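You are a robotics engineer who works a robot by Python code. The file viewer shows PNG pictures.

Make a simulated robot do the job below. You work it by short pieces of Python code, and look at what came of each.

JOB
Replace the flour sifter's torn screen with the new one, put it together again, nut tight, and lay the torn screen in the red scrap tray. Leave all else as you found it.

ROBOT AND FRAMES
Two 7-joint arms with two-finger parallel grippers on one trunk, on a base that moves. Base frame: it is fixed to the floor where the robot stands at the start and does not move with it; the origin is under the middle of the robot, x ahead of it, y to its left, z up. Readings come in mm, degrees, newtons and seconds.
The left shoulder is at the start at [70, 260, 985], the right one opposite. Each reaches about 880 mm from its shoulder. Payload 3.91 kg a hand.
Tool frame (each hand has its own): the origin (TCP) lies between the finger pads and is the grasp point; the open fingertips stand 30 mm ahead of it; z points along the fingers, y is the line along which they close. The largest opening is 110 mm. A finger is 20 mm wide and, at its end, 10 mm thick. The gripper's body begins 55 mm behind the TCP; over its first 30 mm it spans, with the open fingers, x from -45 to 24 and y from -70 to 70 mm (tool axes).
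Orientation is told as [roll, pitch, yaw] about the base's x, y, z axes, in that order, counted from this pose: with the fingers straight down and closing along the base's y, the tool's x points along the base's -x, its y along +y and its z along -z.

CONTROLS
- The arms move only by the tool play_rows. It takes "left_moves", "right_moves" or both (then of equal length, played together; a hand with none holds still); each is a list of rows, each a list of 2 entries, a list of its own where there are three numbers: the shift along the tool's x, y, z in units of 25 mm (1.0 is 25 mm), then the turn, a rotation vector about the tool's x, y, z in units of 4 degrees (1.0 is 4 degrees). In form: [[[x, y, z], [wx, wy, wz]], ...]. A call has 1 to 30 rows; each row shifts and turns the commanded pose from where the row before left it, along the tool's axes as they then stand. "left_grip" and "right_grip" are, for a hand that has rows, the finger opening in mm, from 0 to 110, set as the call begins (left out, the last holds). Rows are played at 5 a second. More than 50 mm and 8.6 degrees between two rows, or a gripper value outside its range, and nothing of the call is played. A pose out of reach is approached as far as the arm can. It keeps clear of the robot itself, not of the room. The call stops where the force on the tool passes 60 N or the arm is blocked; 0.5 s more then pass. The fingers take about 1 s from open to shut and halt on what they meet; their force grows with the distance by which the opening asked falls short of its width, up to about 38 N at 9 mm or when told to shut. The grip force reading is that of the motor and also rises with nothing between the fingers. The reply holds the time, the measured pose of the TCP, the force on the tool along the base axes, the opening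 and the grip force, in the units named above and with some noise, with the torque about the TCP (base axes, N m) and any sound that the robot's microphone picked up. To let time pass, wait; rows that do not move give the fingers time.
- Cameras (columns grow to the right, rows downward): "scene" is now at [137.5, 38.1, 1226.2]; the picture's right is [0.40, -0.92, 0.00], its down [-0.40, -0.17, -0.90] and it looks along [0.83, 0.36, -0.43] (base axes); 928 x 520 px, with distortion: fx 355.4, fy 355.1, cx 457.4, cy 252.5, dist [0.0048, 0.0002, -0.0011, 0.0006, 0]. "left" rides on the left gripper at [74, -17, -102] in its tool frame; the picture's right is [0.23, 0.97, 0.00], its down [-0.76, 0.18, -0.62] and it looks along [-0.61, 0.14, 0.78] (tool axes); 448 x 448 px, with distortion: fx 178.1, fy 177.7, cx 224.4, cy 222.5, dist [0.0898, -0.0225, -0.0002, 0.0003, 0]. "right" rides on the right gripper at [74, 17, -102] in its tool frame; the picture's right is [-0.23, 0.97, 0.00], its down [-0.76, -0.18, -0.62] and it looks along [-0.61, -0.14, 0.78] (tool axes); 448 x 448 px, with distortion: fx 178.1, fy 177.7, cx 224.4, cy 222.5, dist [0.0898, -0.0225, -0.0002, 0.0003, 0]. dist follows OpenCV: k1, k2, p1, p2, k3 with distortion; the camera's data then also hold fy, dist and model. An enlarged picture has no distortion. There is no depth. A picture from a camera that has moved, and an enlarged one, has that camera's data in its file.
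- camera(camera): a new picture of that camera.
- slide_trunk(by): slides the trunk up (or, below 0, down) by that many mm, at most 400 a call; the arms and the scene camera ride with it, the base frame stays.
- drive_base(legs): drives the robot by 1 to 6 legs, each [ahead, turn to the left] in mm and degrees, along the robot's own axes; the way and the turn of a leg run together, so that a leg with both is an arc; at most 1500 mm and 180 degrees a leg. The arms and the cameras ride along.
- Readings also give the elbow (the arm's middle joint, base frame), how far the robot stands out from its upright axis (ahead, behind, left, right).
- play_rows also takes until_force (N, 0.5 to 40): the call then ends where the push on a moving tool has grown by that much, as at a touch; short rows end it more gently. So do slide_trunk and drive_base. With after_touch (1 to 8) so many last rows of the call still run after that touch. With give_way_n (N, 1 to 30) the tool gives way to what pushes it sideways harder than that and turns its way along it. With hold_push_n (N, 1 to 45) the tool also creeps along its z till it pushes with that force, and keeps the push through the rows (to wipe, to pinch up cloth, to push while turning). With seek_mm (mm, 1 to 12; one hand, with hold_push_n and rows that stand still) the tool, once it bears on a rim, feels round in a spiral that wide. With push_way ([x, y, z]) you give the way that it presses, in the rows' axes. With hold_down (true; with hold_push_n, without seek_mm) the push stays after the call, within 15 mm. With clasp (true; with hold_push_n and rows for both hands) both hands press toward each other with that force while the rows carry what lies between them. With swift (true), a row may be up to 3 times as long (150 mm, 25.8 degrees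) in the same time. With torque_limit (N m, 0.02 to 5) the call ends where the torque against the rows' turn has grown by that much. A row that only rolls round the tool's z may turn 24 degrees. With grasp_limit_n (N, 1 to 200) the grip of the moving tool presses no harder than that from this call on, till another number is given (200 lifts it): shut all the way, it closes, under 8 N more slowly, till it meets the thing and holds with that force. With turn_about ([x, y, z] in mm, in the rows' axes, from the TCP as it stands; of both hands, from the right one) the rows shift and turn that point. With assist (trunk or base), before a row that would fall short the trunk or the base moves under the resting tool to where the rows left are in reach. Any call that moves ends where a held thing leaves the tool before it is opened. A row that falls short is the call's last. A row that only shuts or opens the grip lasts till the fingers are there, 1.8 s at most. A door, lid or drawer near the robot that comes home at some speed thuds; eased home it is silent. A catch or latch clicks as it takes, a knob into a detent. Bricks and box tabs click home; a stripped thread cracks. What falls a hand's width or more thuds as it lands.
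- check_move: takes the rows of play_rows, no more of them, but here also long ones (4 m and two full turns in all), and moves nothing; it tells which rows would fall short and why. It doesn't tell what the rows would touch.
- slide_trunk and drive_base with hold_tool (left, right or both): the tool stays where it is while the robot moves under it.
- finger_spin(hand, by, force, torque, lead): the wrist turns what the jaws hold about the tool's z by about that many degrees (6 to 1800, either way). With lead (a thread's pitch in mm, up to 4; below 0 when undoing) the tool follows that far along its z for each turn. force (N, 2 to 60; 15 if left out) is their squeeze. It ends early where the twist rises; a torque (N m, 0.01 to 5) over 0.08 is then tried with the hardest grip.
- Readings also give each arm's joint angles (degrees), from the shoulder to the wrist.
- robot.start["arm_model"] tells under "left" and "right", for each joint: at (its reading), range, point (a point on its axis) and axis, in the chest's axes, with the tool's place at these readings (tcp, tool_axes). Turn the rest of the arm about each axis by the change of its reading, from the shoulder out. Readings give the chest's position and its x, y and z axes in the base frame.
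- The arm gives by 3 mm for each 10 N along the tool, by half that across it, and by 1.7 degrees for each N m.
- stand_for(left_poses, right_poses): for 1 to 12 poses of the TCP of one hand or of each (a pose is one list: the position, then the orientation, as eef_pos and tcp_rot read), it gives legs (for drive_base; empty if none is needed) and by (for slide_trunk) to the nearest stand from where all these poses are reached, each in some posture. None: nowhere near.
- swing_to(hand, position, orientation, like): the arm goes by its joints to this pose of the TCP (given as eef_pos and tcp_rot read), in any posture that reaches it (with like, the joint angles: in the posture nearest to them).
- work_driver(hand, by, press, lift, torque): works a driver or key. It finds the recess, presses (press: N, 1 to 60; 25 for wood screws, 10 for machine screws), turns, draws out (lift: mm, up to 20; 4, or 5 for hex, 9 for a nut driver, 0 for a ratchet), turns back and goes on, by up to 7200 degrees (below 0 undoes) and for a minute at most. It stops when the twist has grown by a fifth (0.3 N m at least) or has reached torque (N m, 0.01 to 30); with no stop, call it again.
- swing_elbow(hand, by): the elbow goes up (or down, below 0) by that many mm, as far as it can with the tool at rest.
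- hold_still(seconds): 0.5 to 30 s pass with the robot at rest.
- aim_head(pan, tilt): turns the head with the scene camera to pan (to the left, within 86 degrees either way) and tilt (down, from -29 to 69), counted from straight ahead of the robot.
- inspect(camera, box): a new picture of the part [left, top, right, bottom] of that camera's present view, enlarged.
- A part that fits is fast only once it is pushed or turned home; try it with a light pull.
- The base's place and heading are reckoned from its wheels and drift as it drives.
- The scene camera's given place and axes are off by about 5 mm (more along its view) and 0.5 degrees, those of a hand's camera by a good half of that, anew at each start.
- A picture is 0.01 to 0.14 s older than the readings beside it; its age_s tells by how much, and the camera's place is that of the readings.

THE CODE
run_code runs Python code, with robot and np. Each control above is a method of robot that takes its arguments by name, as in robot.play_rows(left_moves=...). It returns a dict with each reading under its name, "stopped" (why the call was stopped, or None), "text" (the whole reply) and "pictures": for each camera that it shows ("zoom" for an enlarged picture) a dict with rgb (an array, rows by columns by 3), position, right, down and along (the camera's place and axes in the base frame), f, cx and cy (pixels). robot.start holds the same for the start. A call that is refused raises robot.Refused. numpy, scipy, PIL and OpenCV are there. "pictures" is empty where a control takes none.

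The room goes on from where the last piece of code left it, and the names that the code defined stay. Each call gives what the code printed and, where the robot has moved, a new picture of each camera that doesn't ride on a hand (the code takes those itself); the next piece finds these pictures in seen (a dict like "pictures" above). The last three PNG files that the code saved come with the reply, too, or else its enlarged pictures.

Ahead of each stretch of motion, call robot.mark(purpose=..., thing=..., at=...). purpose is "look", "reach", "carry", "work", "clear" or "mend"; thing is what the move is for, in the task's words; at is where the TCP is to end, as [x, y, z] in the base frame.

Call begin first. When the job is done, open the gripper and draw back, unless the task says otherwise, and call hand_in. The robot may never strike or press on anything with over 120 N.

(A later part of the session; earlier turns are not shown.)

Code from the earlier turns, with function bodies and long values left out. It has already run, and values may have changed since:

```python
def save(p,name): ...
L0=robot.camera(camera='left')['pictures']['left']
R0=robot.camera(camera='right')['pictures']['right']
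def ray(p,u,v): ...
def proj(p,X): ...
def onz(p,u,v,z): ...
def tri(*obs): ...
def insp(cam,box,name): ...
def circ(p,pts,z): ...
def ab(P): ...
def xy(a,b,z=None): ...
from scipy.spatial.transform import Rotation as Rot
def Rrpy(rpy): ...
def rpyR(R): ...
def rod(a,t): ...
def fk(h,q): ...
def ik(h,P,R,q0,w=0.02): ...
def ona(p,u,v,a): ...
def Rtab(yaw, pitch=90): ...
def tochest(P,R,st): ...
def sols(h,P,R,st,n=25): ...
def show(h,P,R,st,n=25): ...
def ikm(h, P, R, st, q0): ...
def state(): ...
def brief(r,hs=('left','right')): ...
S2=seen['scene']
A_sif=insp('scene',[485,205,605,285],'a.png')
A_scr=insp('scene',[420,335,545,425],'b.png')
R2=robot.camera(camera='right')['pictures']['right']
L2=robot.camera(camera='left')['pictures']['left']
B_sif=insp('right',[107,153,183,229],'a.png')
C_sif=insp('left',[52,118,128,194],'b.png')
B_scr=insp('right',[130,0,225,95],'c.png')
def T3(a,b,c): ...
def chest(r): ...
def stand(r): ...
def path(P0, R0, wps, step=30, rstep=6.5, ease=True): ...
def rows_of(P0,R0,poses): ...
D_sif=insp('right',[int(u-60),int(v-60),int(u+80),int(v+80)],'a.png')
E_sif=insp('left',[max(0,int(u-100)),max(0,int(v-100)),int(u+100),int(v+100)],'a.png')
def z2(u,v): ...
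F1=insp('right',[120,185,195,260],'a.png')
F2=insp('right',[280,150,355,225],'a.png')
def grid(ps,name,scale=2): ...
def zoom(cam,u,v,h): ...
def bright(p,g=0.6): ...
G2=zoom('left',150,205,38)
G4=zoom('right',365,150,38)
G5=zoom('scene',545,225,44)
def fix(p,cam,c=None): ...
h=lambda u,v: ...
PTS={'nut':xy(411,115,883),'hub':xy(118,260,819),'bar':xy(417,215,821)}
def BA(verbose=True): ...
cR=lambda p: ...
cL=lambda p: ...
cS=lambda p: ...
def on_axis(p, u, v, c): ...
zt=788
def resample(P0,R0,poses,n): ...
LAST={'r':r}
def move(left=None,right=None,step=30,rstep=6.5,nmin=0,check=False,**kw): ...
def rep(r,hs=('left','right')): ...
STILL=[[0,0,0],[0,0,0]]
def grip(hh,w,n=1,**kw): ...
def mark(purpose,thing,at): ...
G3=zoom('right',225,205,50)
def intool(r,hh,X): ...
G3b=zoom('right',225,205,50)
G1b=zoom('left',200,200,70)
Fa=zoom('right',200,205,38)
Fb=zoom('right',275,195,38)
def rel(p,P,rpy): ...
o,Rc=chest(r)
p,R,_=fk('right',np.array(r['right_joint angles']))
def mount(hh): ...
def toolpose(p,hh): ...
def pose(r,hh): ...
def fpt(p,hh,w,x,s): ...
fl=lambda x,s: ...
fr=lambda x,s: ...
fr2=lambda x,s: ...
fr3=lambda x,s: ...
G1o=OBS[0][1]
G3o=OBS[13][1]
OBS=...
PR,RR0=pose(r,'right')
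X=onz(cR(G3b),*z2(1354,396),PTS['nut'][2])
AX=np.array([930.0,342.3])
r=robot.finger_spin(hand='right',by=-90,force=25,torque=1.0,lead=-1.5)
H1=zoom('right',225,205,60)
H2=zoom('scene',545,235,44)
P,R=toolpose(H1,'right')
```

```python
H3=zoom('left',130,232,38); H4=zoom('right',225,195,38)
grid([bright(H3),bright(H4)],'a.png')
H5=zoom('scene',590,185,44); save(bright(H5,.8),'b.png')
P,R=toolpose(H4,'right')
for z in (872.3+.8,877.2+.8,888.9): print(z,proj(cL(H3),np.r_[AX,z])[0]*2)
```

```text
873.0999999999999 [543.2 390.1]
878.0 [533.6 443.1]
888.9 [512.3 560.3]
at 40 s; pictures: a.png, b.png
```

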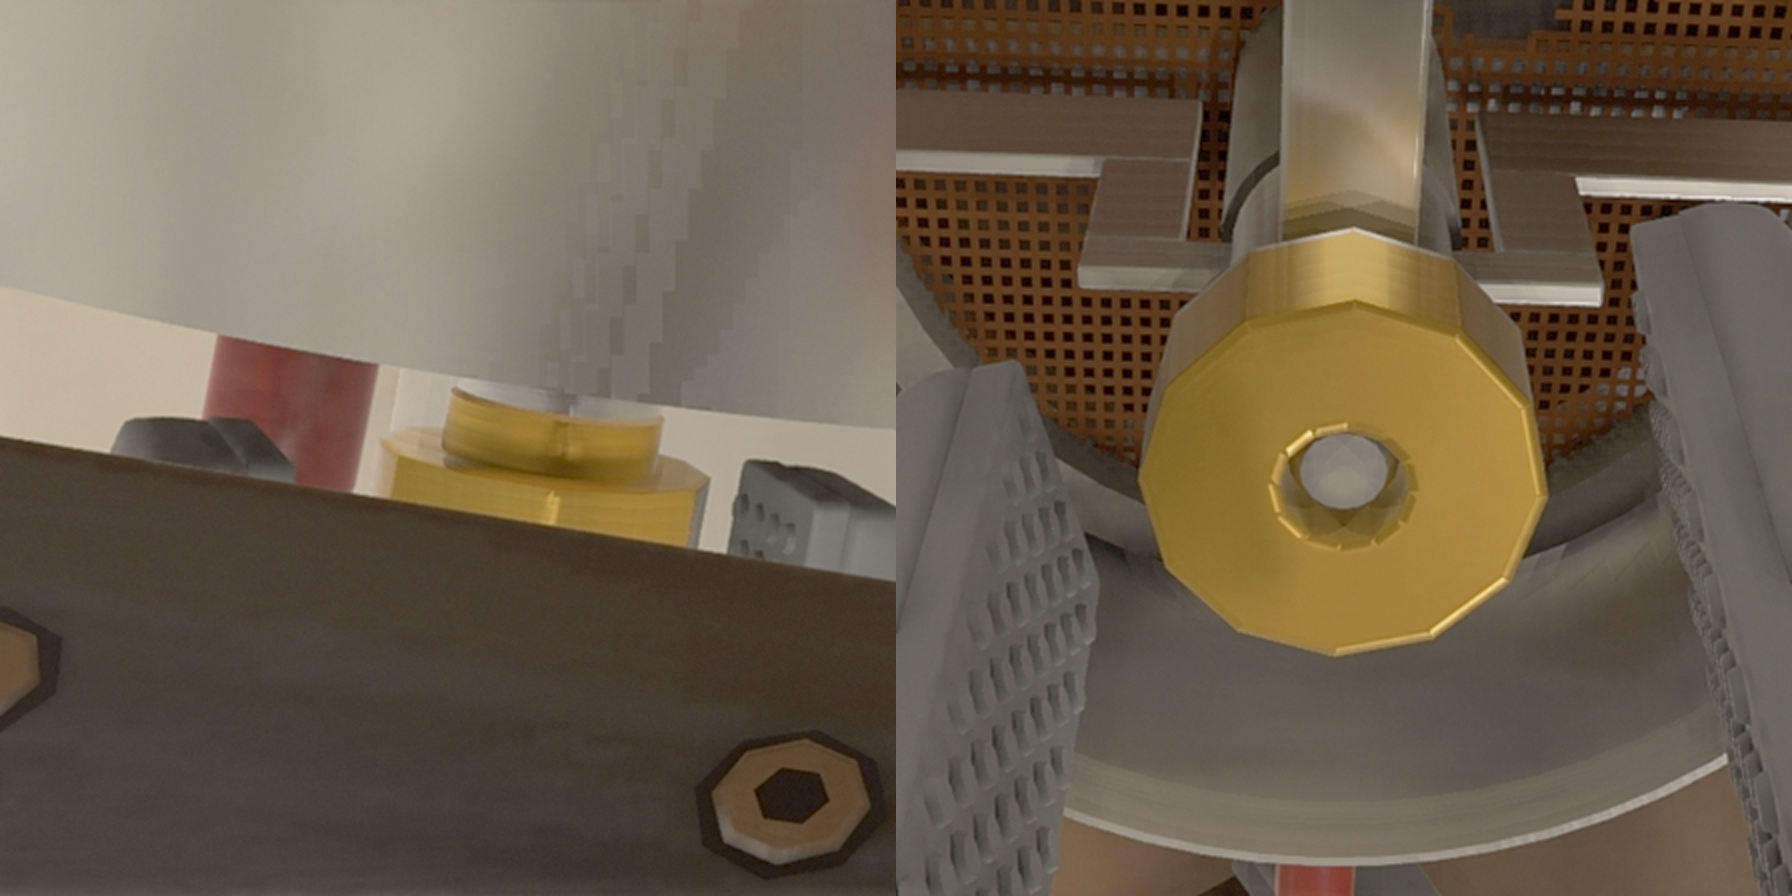

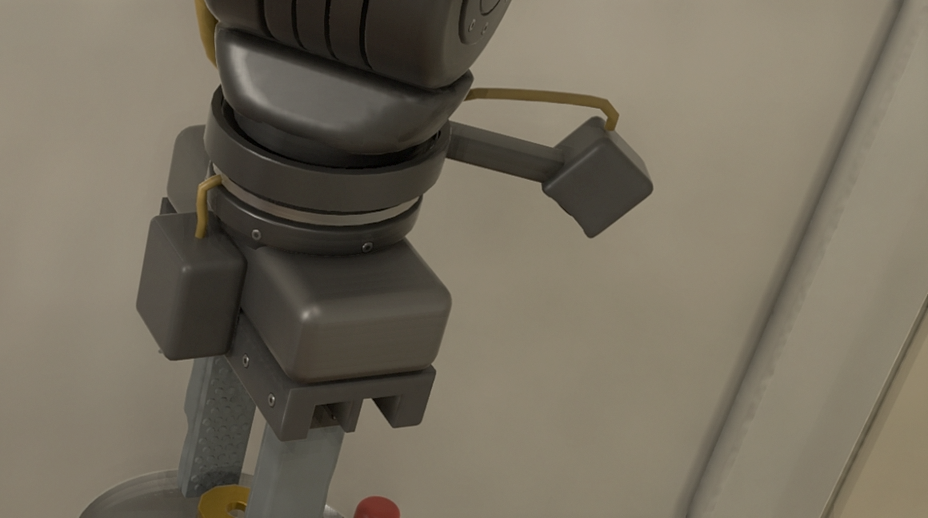

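```python
print('collar',on_axis(cL(H3),*h(557,403),AX),'under',on_axis(cL(H3),*h(545,457),AX))
print('before: under',on_axis(cL(G2),*z2(1415,369),AX),'collar',on_axis(cL(G2),*z2(1422,329),AX))
vsx=[(1355,300),(1459,333),(1528,405),(1546,497),(1509,580),(1434,637),(1335,656),(1240,632),(1165,569),(1139,480),(1168,388),(1247,322)]
for z in (888.9,889.3,889.7,890.1):
    c,R_,s=circ(cR(H4),[z2(*p) for p in vsx],z); print(z,ab(np.r_[c,z]).round(2),R_,s)
print('housing tip',ab(ona(cS(H5),653,187,410)),ab(ona(cS(H5),653,187,395)))
Rw=robot.start['pictures']['scene']
print('wall strip',ab(onz(cR(F1),*h(700,232),zt)),ab(onz(cR(F1),*h(700,268),zt)))
print('sill end',ab(tri((cS(S2),396,130),(cL(L2),361/2,447/2))[0]))
```

```text
collar (np.float64(874.1), 1.3) under (np.float64(879.1), 1.1)
before: under (np.float64(878.4), 0.6) collar (np.float64(873.6), 0.4)
888.9 [410.8 118.1 888.9] 14.0 0.05
889.3 [410.8 117.9 889.3] 13.9 0.05
889.7 [410.8 117.6 889.7] 13.9 0.05
890.1 [410.8 117.4 890.1] 13.8 0.05
housing tip [ 410.    15.3 1016.2] [ 395.    22.7 1025.1]
wall strip [516.9  29.4 788. ] [523.9  28.5 788. ]
sill end [ 524.8  428.7 1012.8]
at 40 s; pictures: none, as the robot has not moved
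```

```python
def yaw_of(R): return rpyR(R)[2]-12.3
def roll_to(yaw,w=None,**kw):
    P,R=pose(None,'right'); d=yaw-yaw_of(R); n=int(np.ceil(abs(d)/23.5))
    a={} if w is None else {'right_grip':w}
    r=robot.play_rows(right_moves=[[[0,0,0],[0,0,float(-d/n/4)]]]*n,**a,**kw); rep(r,['right']); return r
AX=xy(410.8,117.8)
mark('work','the nut',np.r_[AX,910])
r=roll_to(-18,37)
r=robot.finger_spin(hand='right',by=-150,force=15,torque=1.0,lead=-2); rep(r)
H3=zoom('left',130,232,38); H4=zoom('right',225,195,38)
grid([bright(H3),bright(H4)],'a.png')
P,R=toolpose(H4,'right'); print(ab(P),rpyR(R))
```

```text
t 41.9 stopped: None
  right ab [410.7 118.8 907.4] rpy [ -0.1   0.1 -18.1] F [0.9, 0.1, 0.1] T [0.0, 0.02, -0.02] w 37.0 g 0.1 q [ 103   24 -116   60  -78   20  157]
  > right joints allow a turn about the tool's z of: [10.0, -340.0]
t 51.6 stopped: None
  left ab [407.4 225.2 838.7] rpy [ -1.6 -55.1 -43.6] F [-0.4, 0.1, 0.1] T [-0.16, 0.05, 0.01] w 7.5 g 38.5 q [  80  -11 -110   50  -15   -2   96]
  right ab [410.1 117.1 909.9] rpy [  0.    0.2 132.2] F [1.8, 0.0, 0.5] T [-0.01, 0.02, 0.0] w 42.2 g 0.0 q [ 111   20 -139   68  -58   33   20]
  > fingers rolled: -150.0
  > strokes: 2
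[411.3 117.9 909.7] [ -0.1   0.1 144.4]
at 52 s; pictures: scene, a.png
```

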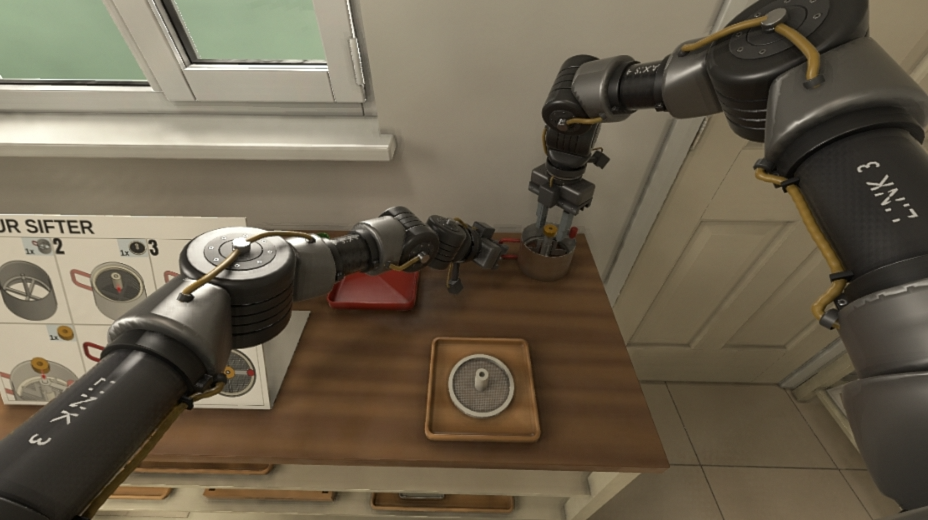

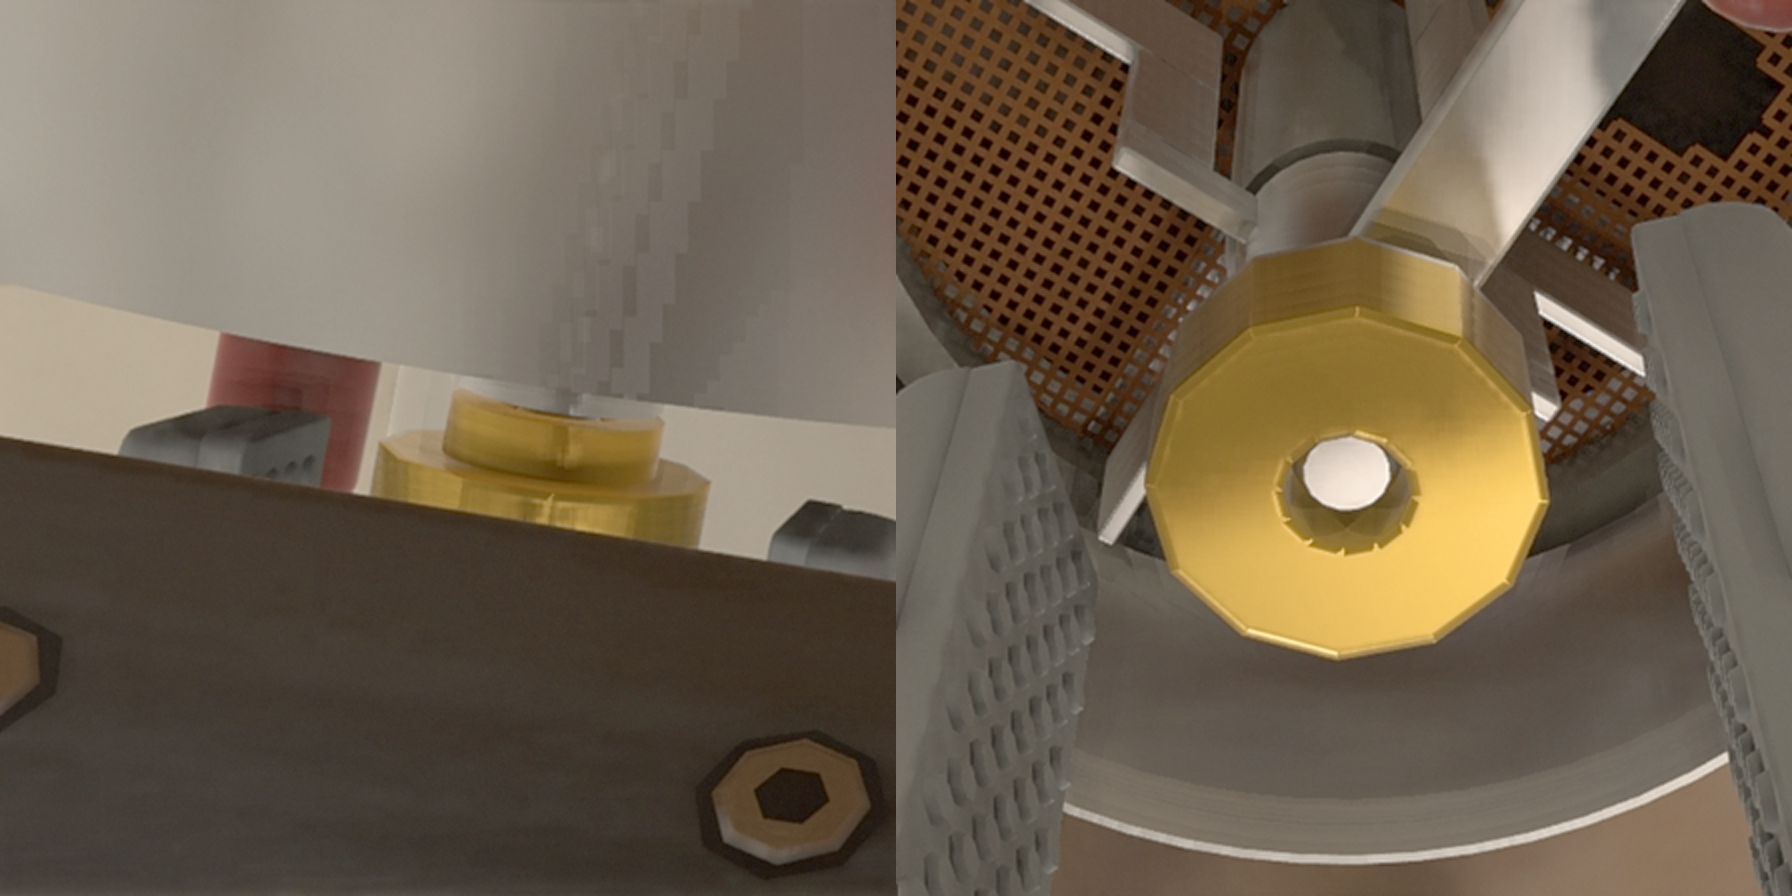

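```python
print('collar',on_axis(cL(H3),*h(558.5,404),AX),'under',on_axis(cL(H3),*h(544.5,461),AX))
vsx=[(1358,305),(1461,338),(1531,411),(1549,502),(1512,585),(1436,642),(1338,660),(1243,636),(1171,572),(1146,485),(1173,393),(1251,326)]
for z in (888.9,889.5,890.1,890.7):
    c,R_,s=circ(cR(H4),[z2(*p) for p in vsx],z); print(z,ab(np.r_[c,z]).round(2),R_,s)
np.set_printoptions(precision=2,suppress=True)
print(tri((cR(H4),*z2(1347,493)),(cL(H3),*h(544.5,461))))
print(robot.finger_spin.__doc__)
```

```text
collar (np.float64(873.1), 0.0) under (np.float64(878.4), 0.3)
888.9 [411.1 118.8 888.9] 14.0 0.09
889.5 [411.3 118.5 889.5] 13.9 0.09
890.1 [411.5 118.2 890.1] 13.9 0.09
890.7 [411.7 117.8 890.7] 13.8 0.09
(array([926.28, 348.64, 876.97]), [0.49, 0.49])
None
at 52 s; pictures: none, as the robot has not moved
```

```python
np.set_printoptions(precision=1,suppress=True)
def rolls(d):
    n=int(np.ceil(abs(d)/23.5)); return [[[0,0,0],[0,0,float(-d/n/4)]]]*n
def dz(mm): return [[0,0,float(-mm/25)],[0,0,0]]
TURN=[240]
def undo_stroke(back=-0.5,pull=1.0):
    r=robot.play_rows(right_moves=[STILL]+rolls(-150)+[dz(back)],right_grip=36)
    if r['stopped']: rep(r); return r
    r=robot.play_rows(right_moves=[STILL,dz(pull)]+rolls(150)+[STILL,STILL],right_grip=0,grasp_limit_n=22)
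    TURN[0]+=150; print('turned',TURN[0]); rep(r,['right']); return r
mark('work','the nut',np.r_[AX,912])
r=undo_stroke(back=-0.3)
r=undo_stroke()
H3=zoom('left',130,232,38); H4=zoom('right',225,195,38)
grid([bright(H3),bright(H4)],'a.png')
P,R=toolpose(H4,'right'); print(ab(P),rpyR(R))
```

```text
turned 390
t 57.0 stopped: None
  right ab [410.7 116.  909.6] rpy [ -0.4   0.1 132.5] F [1.2, 2.5, -2.4] T [0.02, -0.02, -0.02] w 27.1 g 22.0 q [ 108   23 -130   66  -66   28   14]
  > right joints allow a turn about the tool's z of: [170.0, -190.0]
turned 540
t 63.2 stopped: None
  right ab [411.5 116.9 909.9] rpy [ -0.2   0.2 132.2] F [0.6, 1.4, -2.4] T [0.07, -0.03, -0.02] w 27.2 g 23.0 q [ 108   23 -129   65  -67   28   14]
  > right joints allow a turn about the tool's z of: [160.0, -190.0]
[410.5 118.3 909.7] [ -0.3   0.1 144.4]
at 63 s; pictures: scene, a.png
```

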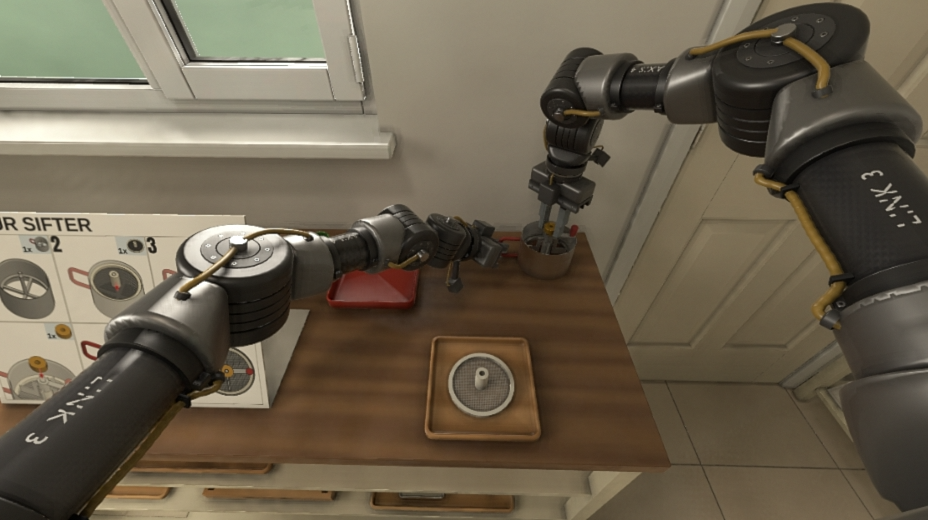

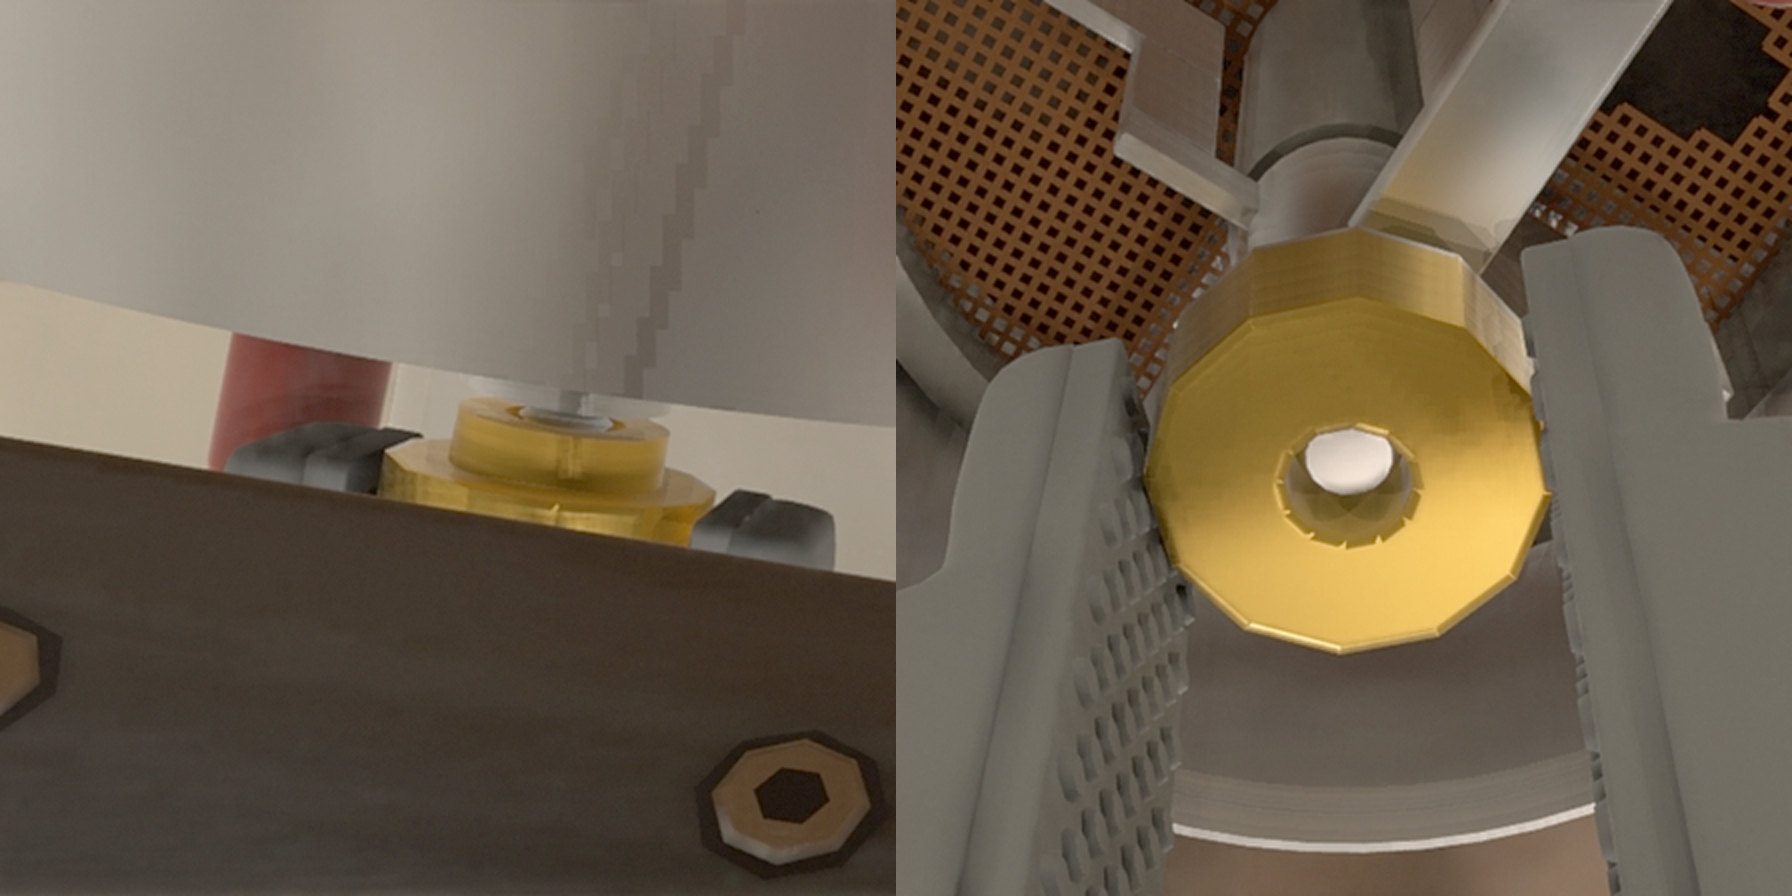

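```python
for i in range(5):
    r=undo_stroke(back=-0.5,pull=1.02)
    if r['stopped'] or r['right_ft_force'][2]>-1.3: break
H3=zoom('left',130,232,38); H4=zoom('right',225,195,38)
grid([bright(H3),bright(H4)],'a.png')
P,R=toolpose(H4,'right'); print(ab(P),rpyR(R)); rep(r,['left'])
```

```text
turned 690
t 68.9 stopped: None
  right ab [410.2 117.1 911.2] rpy [ -0.4   0.3 132.3] F [3.0, -0.1, 0.5] T [0.02, -0.05, -0.05] w 27.2 g 22.0 q [ 109   23 -131   66  -66   29   14]
  > right joints allow a turn about the tool's z of: [160.0, -190.0]
[410.2 117.  912.9] [ -0.4   0.2 144.5]
t 68.9 stopped: None
  left ab [407.1 226.4 841.1] rpy [ -1.6 -55.3 -44. ] F [-1.8, 0.1, 0.8] T [-0.22, 0.05, -0.11] w 7.5 g 38.2 q [  80  -11 -110   50  -15   -2   97]
  > right joints allow a turn about the tool's z of: [160.0, -190.0]
at 69 s; pictures: scene, a.png
```

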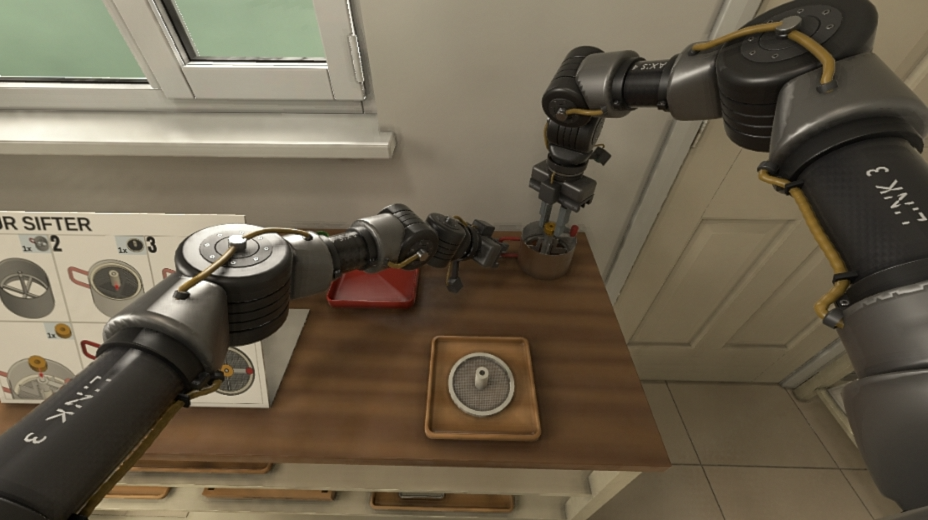

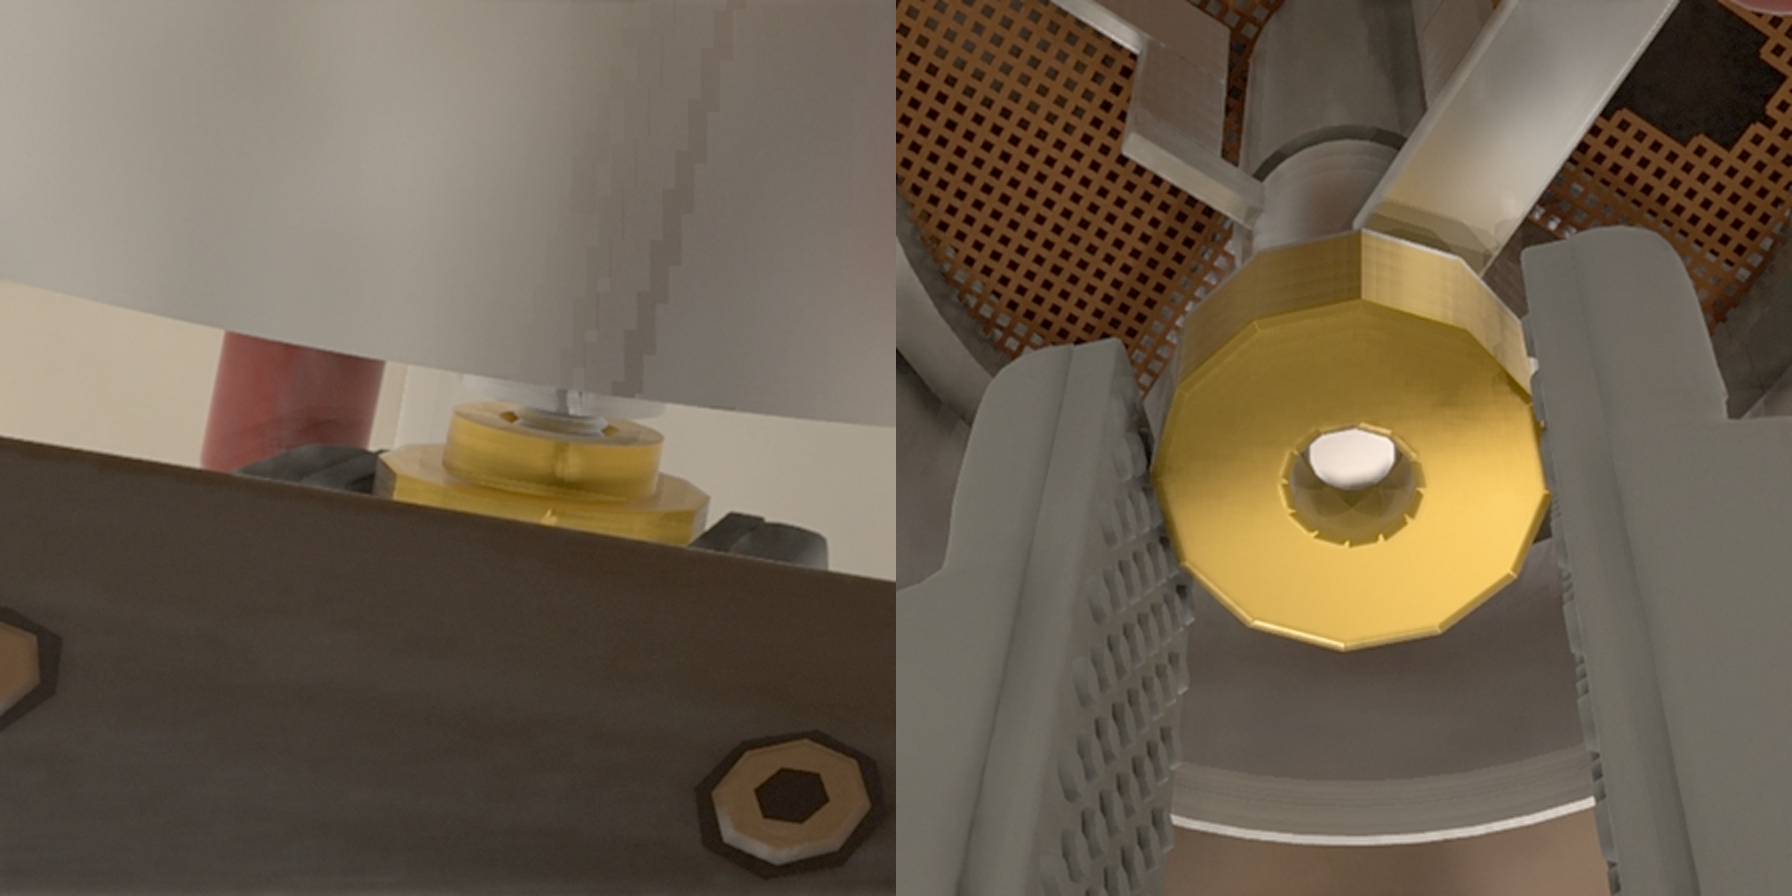

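```python
mark('work','the nut',np.r_[AX,917])
r=robot.play_rows(right_moves=[dz(1.5),dz(1.5),dz(1.5),STILL,STILL],until_force=4); rep(r)
H3=zoom('left',130,232,38); H4=zoom('right',225,195,38)
grid([bright(H3),bright(H4)],'a.png')
P,R=toolpose(H4,'right'); print(ab(P),rpyR(R))
```

```text
t 70.1 stopped: stopped in row 4 (right hand): the force on the tool changed by as much as was asked; the commanded pose now lies on the row's line, as far along as the tool got
  left ab [407.1 226.  841.2] rpy [ -1.7 -55.2 -43.8] F [-0.8, -0.4, -0.1] T [-0.01, 0.1, 0.04] w 7.5 g 38.1 q [  80  -11 -109   50  -16   -2   97]
  right ab [410.2 116.7 911.2] rpy [ -0.2   0.1 132.3] F [-1.7, -0.2, -1.0] T [0.04, 0.02, 0.01] w 27.2 g 22.1 q [ 109   23 -131   66  -66   29   14]
  > right joints allow a turn about the tool's z of: [160.0, -190.0]
  > stopped in row 4 (right hand): the force on the tool changed by as much as was asked; the commanded pose now lies on the row's line, as far along as the tool got
[410.4 117.6 912.6] [ -0.3   0.1 144.6]
at 70 s; pictures: scene, a.png
```

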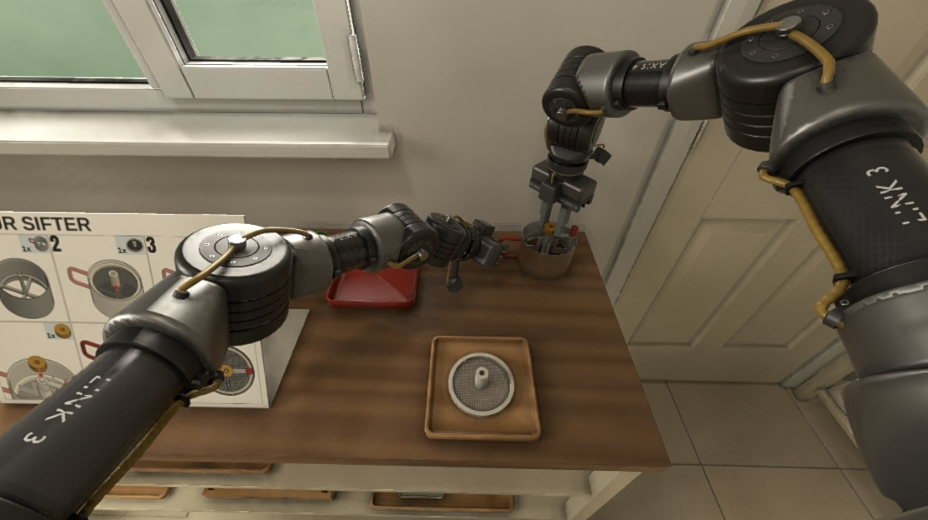

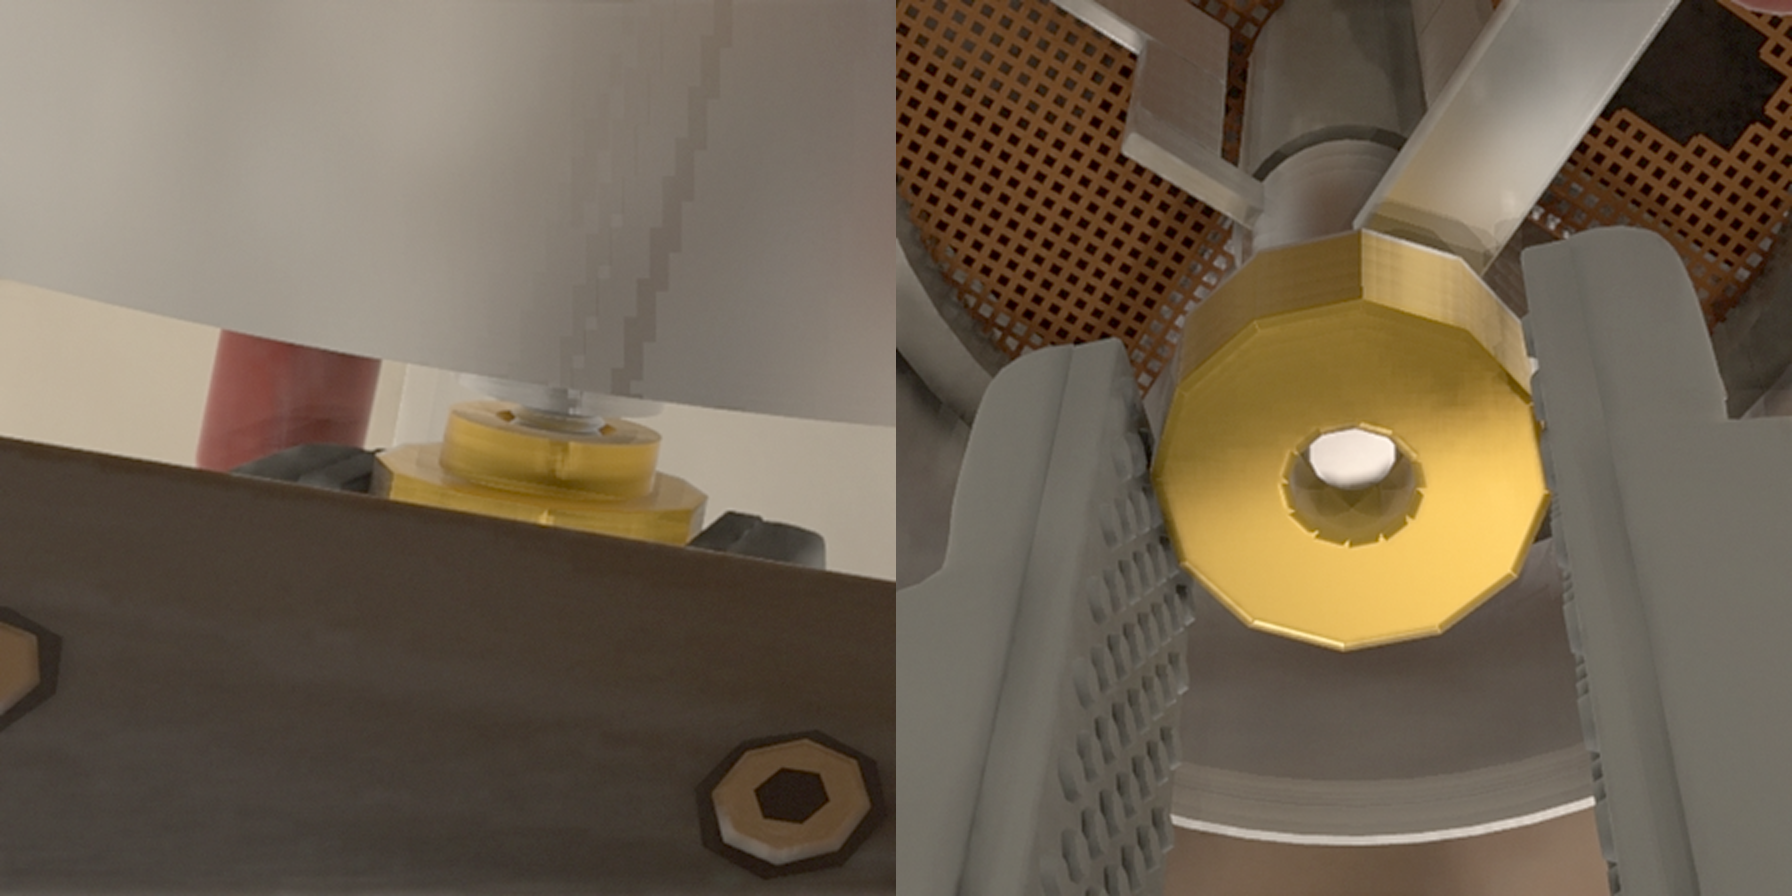

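```python
AX=xy(410.6,117.7)
def undo_stroke(pull=1.4):
    r=robot.play_rows(right_moves=[STILL]+rolls(-18-yaw_of(pose(None,'right')[1])),right_grip=36)
    if r['stopped']: rep(r); return r
    P,R=pose(None,'right'); zg=888.9+1.25*TURN[0]/360+19.5
    row=rows_of(P,R,[(np.r_[AX,zg],Rtab(-18))])
    r=robot.play_rows(right_moves=row+[STILL,STILL,STILL,dz(pull)]+rolls(150)+[STILL,STILL],right_grip=0,grasp_limit_n=22)
    TURN[0]+=150; P2,_=pose(None,'right'); print('turned',TURN[0],'corr',np.array(row[0][0])*25,'end',ab(P2),round(P2[2]-zg,1),'F',r['right_ft_force'],r['right_torque'],r['right_grip_width'],r['stopped'],[l for l in r['text'].split('\n') if 'sound' in l or 'heard' in l]); LAST['r']=r; return r
mark('work','the nut',np.r_[AX,916])
for i in range(5):
    r=undo_stroke()
    if r['stopped'] or r['right_ft_force'][2]>-1.2: break
H3=zoom('left',130,232,38); H4=zoom('right',225,195,38)
grid([bright(H3),bright(H4)],'a.png'); rep(r)
```

```text
turned 840 corr [1.7 0.5 2.1] end [409.4 119.1 911.5] 0.7 F [1.4, -2.2, -0.9] [0.04, -0.09, -0.08] 27.0 None []
t 75.7 stopped: None
  left ab [407.1 226.6 840.9] rpy [ -1.7 -55.5 -44. ] F [-1.0, 1.3, -0.2] T [-0.13, -0.02, -0.11] w 7.5 g 38.2 q [  80  -11 -109   51  -15   -2   96]
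  right ab [409.9 117.2 909.8] rpy [ -0.1   0.3 132.4] F [1.4, -2.2, -0.9] T [0.04, -0.09, -0.08] w 27.0 g 22.6 q [ 108   23 -130   66  -67   28   14]
  > right joints allow a turn about the tool's z of: [160.0, -190.0]
at 76 s; pictures: scene, a.png
```

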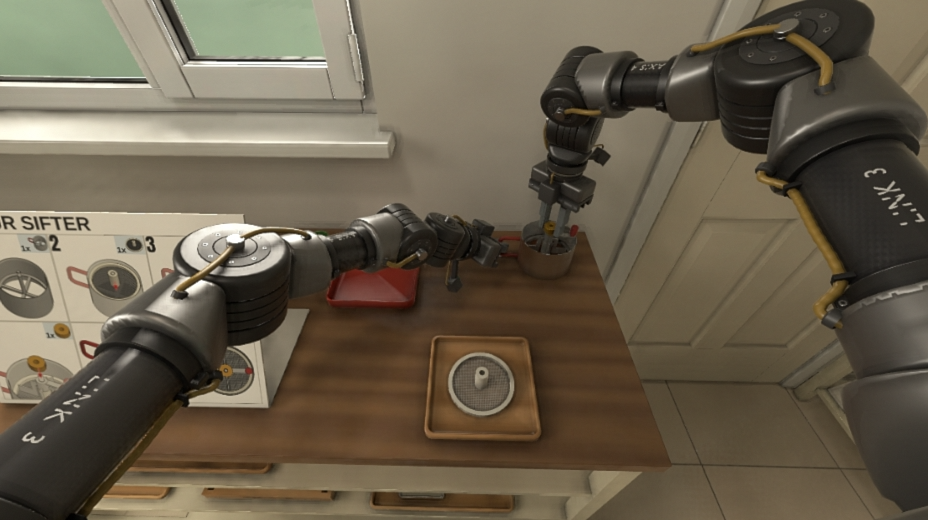

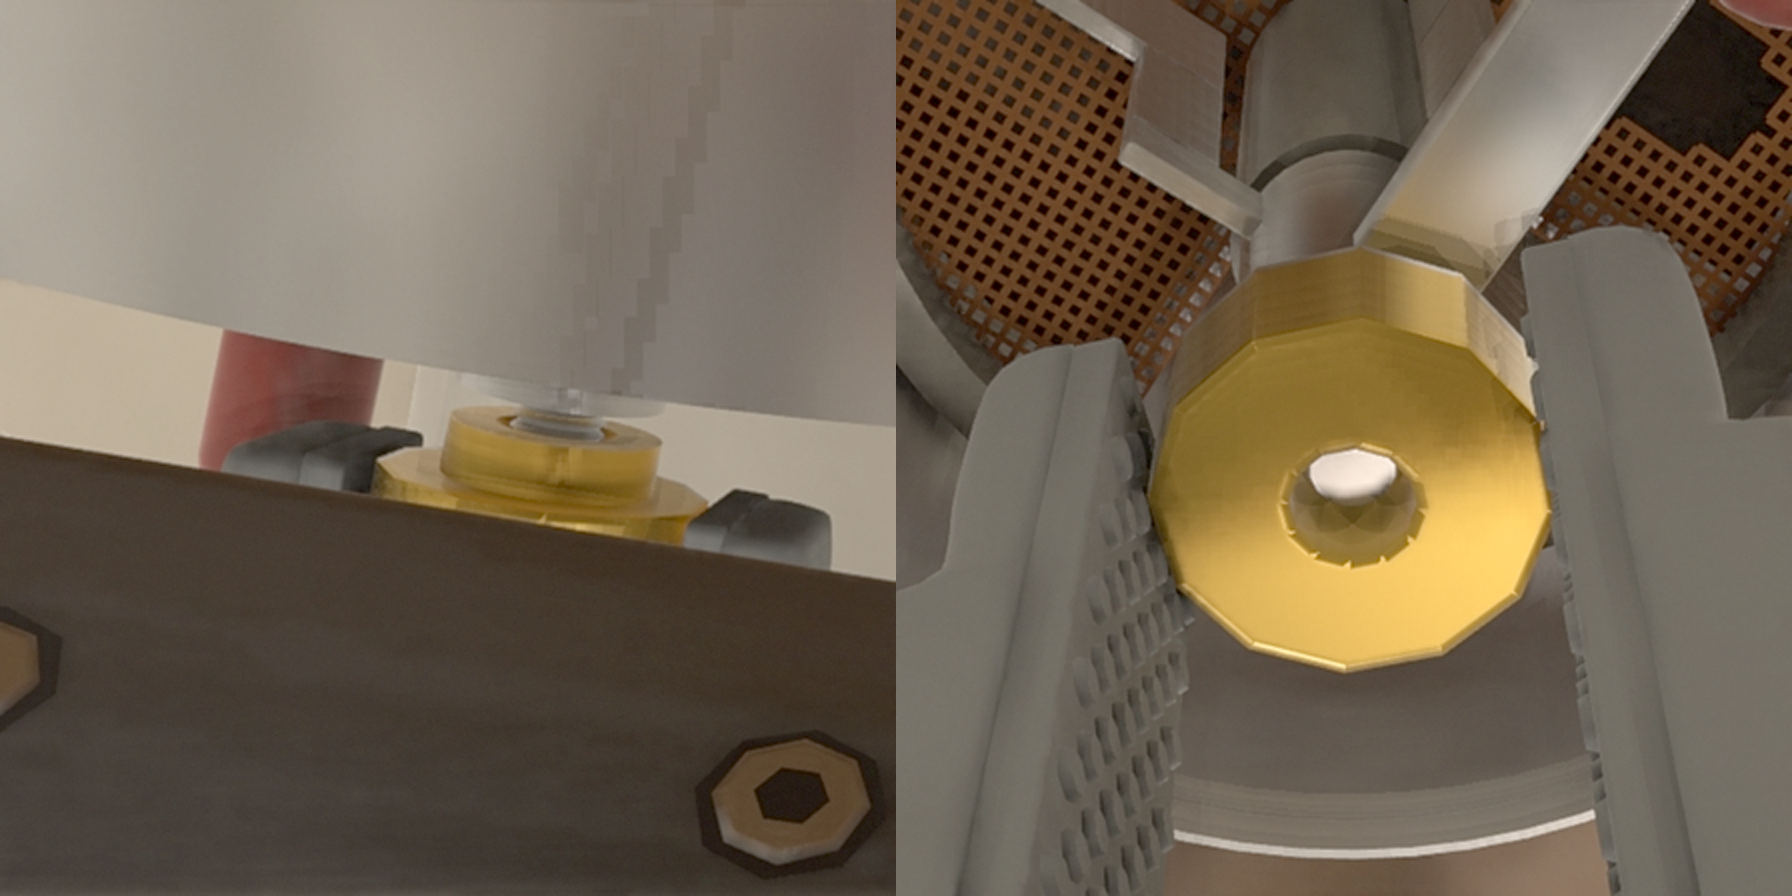

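```python
def undo_stroke(back=-1.1,pull=1.62,dx=0,dy=0):
    r=robot.play_rows(right_moves=[STILL]+rolls(-150)+[[[dx/25,dy/25,-back/25],[0,0,0]]],right_grip=36)
    if r['stopped']: rep(r); return r
    r=robot.play_rows(right_moves=[STILL,dz(pull)]+rolls(150)+[STILL,STILL,STILL],right_grip=0,grasp_limit_n=22)
    TURN[0]+=150; P2,_=pose(None,'right'); print('turned',TURN[0],'end',ab(P2),ab(r['right_eef_pos']),'F',r['right_ft_force'],r['right_torque'],r['right_grip_width'],r['stopped'],[l for l in r['text'].split('\n') if 'sound' in l or 'heard' in l]); LAST['r']=r; return r
mark('work','the nut',np.r_[AX,916])
for i in range(5):
    r=undo_stroke(dx=-1.2,back=-0.5) if i==0 else undo_stroke()
    if r['stopped'] or (r['right_ft_force'][2]>-1.2 and abs(r['right_torque'][2])<0.04): break
H3=zoom('left',130,232,38); H4=zoom('right',225,195,38)
grid([bright(H3),bright(H4)],'a.png'); rep(r)
```

```text
turned 990 end [410.2 118.  910.2] [411.2 117.  911. ] F [-0.4, 2.4, -3.8] [0.03, -0.03, 0.02] 27.0 None []
turned 1140 end [410.1 117.4 912.1] [410.  116.4 912.5] F [2.1, -0.7, -0.5] [0.04, -0.22, -0.01] 26.8 None []
t 87.5 stopped: None
  left ab [407.1 226.4 841.1] rpy [ -2.  -55.3 -43.9] F [-0.7, 1.0, -0.3] T [-0.08, 0.07, -0.05] w 7.5 g 38.5 q [  80  -11 -109   51  -15   -2   97]
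  right ab [410.  116.4 912.5] rpy [ -0.2  -0.1 132. ] F [2.1, -0.7, -0.5] T [0.04, -0.22, -0.01] w 26.8 g 22.4 q [ 108   23 -129   65  -67   29   14]
  > right joints allow a turn about the tool's z of: [160.0, -190.0]
at 87 s; pictures: scene, a.png
```

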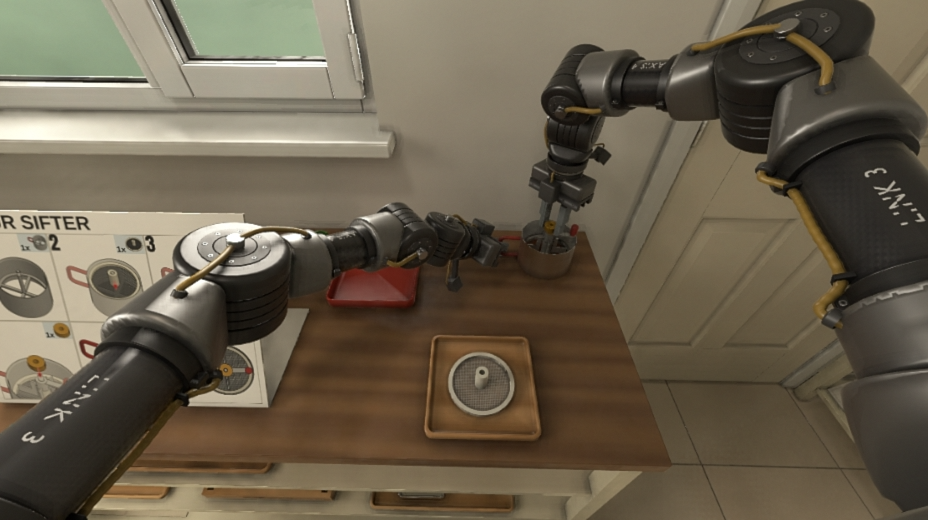

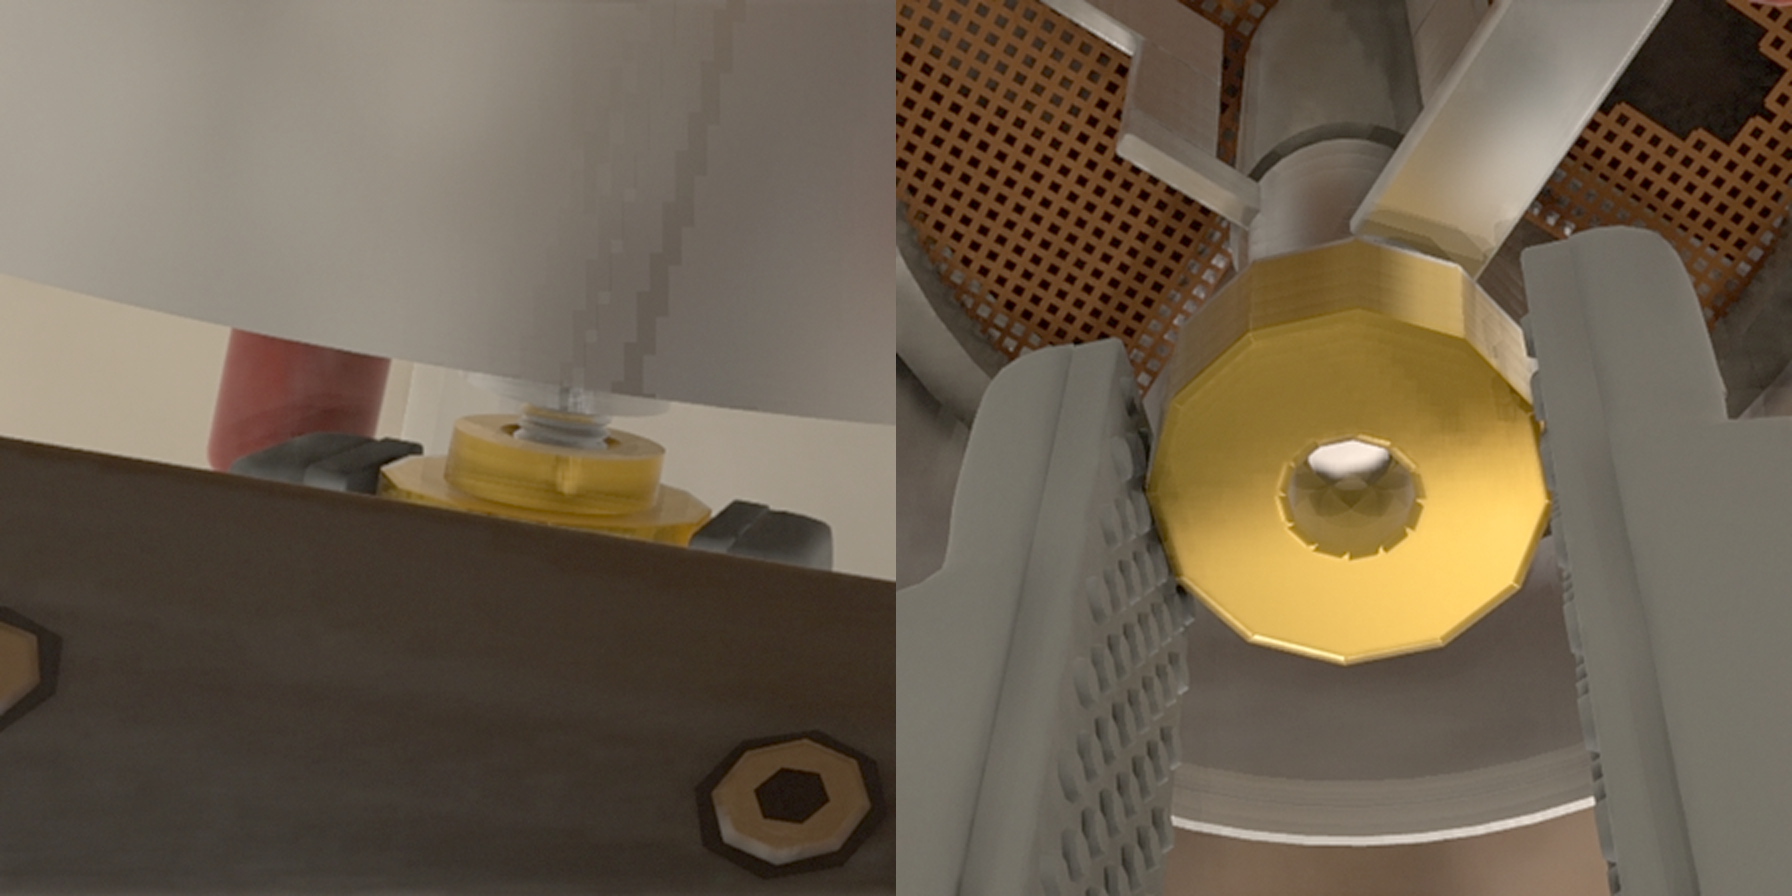

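```python
def pull_test():
    r=robot.play_rows(right_moves=[dz(2),dz(2),dz(1.5),STILL,STILL],until_force=3.5); LAST['r']=r
    P2,_=pose(None,'right'); print(' pull:',ab(P2),ab(r['right_eef_pos']),r['right_ft_force'],r['right_torque'],'held' if r['stopped'] else 'FREE'); return r['stopped'] is None
mark('work','the nut',np.r_[AX,918])
r=undo_stroke(back=-0.6,pull=0.8)
r=undo_stroke(back=-0.3,pull=0.8)
free=pull_test()
H3=zoom('left',130,232,38); H4=zoom('right',225,195,38)
grid([bright(H3),bright(H4)],'a.png'); rep(LAST['r'])
```

```text
turned 1290 end [409.6 117.8 912.5] [409.2 116.6 912. ] F [1.9, 0.5, -1.1] [0.01, -0.09, -0.02] 27.1 None []
turned 1440 end [410.3 118.1 914.4] [410.2 117.2 913.4] F [0.2, -1.2, -0.2] [0.05, -0.03, 0.0] 27.1 None []
 pull: [410.  118.8 918.1] [410.1 117.7 919.1] [0.7, -0.1, -0.3] [0.01, 0.02, 0.0] FREE
t 100.9 stopped: None
  left ab [407.4 226.3 841.2] rpy [ -1.7 -55.4 -43.8] F [0.4, 0.2, 0.0] T [-0.07, -0.02, 0.05] w 7.5 g 37.3 q [  80  -11 -109   50  -15   -2   97]
  right ab [410.1 117.7 919.1] rpy [ -0.3   0.  131.9] F [0.7, -0.1, -0.3] T [0.01, 0.02, 0.0] w 27.1 g 22.2 q [ 109   23 -129   65  -68   29   14]
  > right joints allow a turn about the tool's z of: [160.0, -190.0]
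at 101 s; pictures: scene, a.png
```

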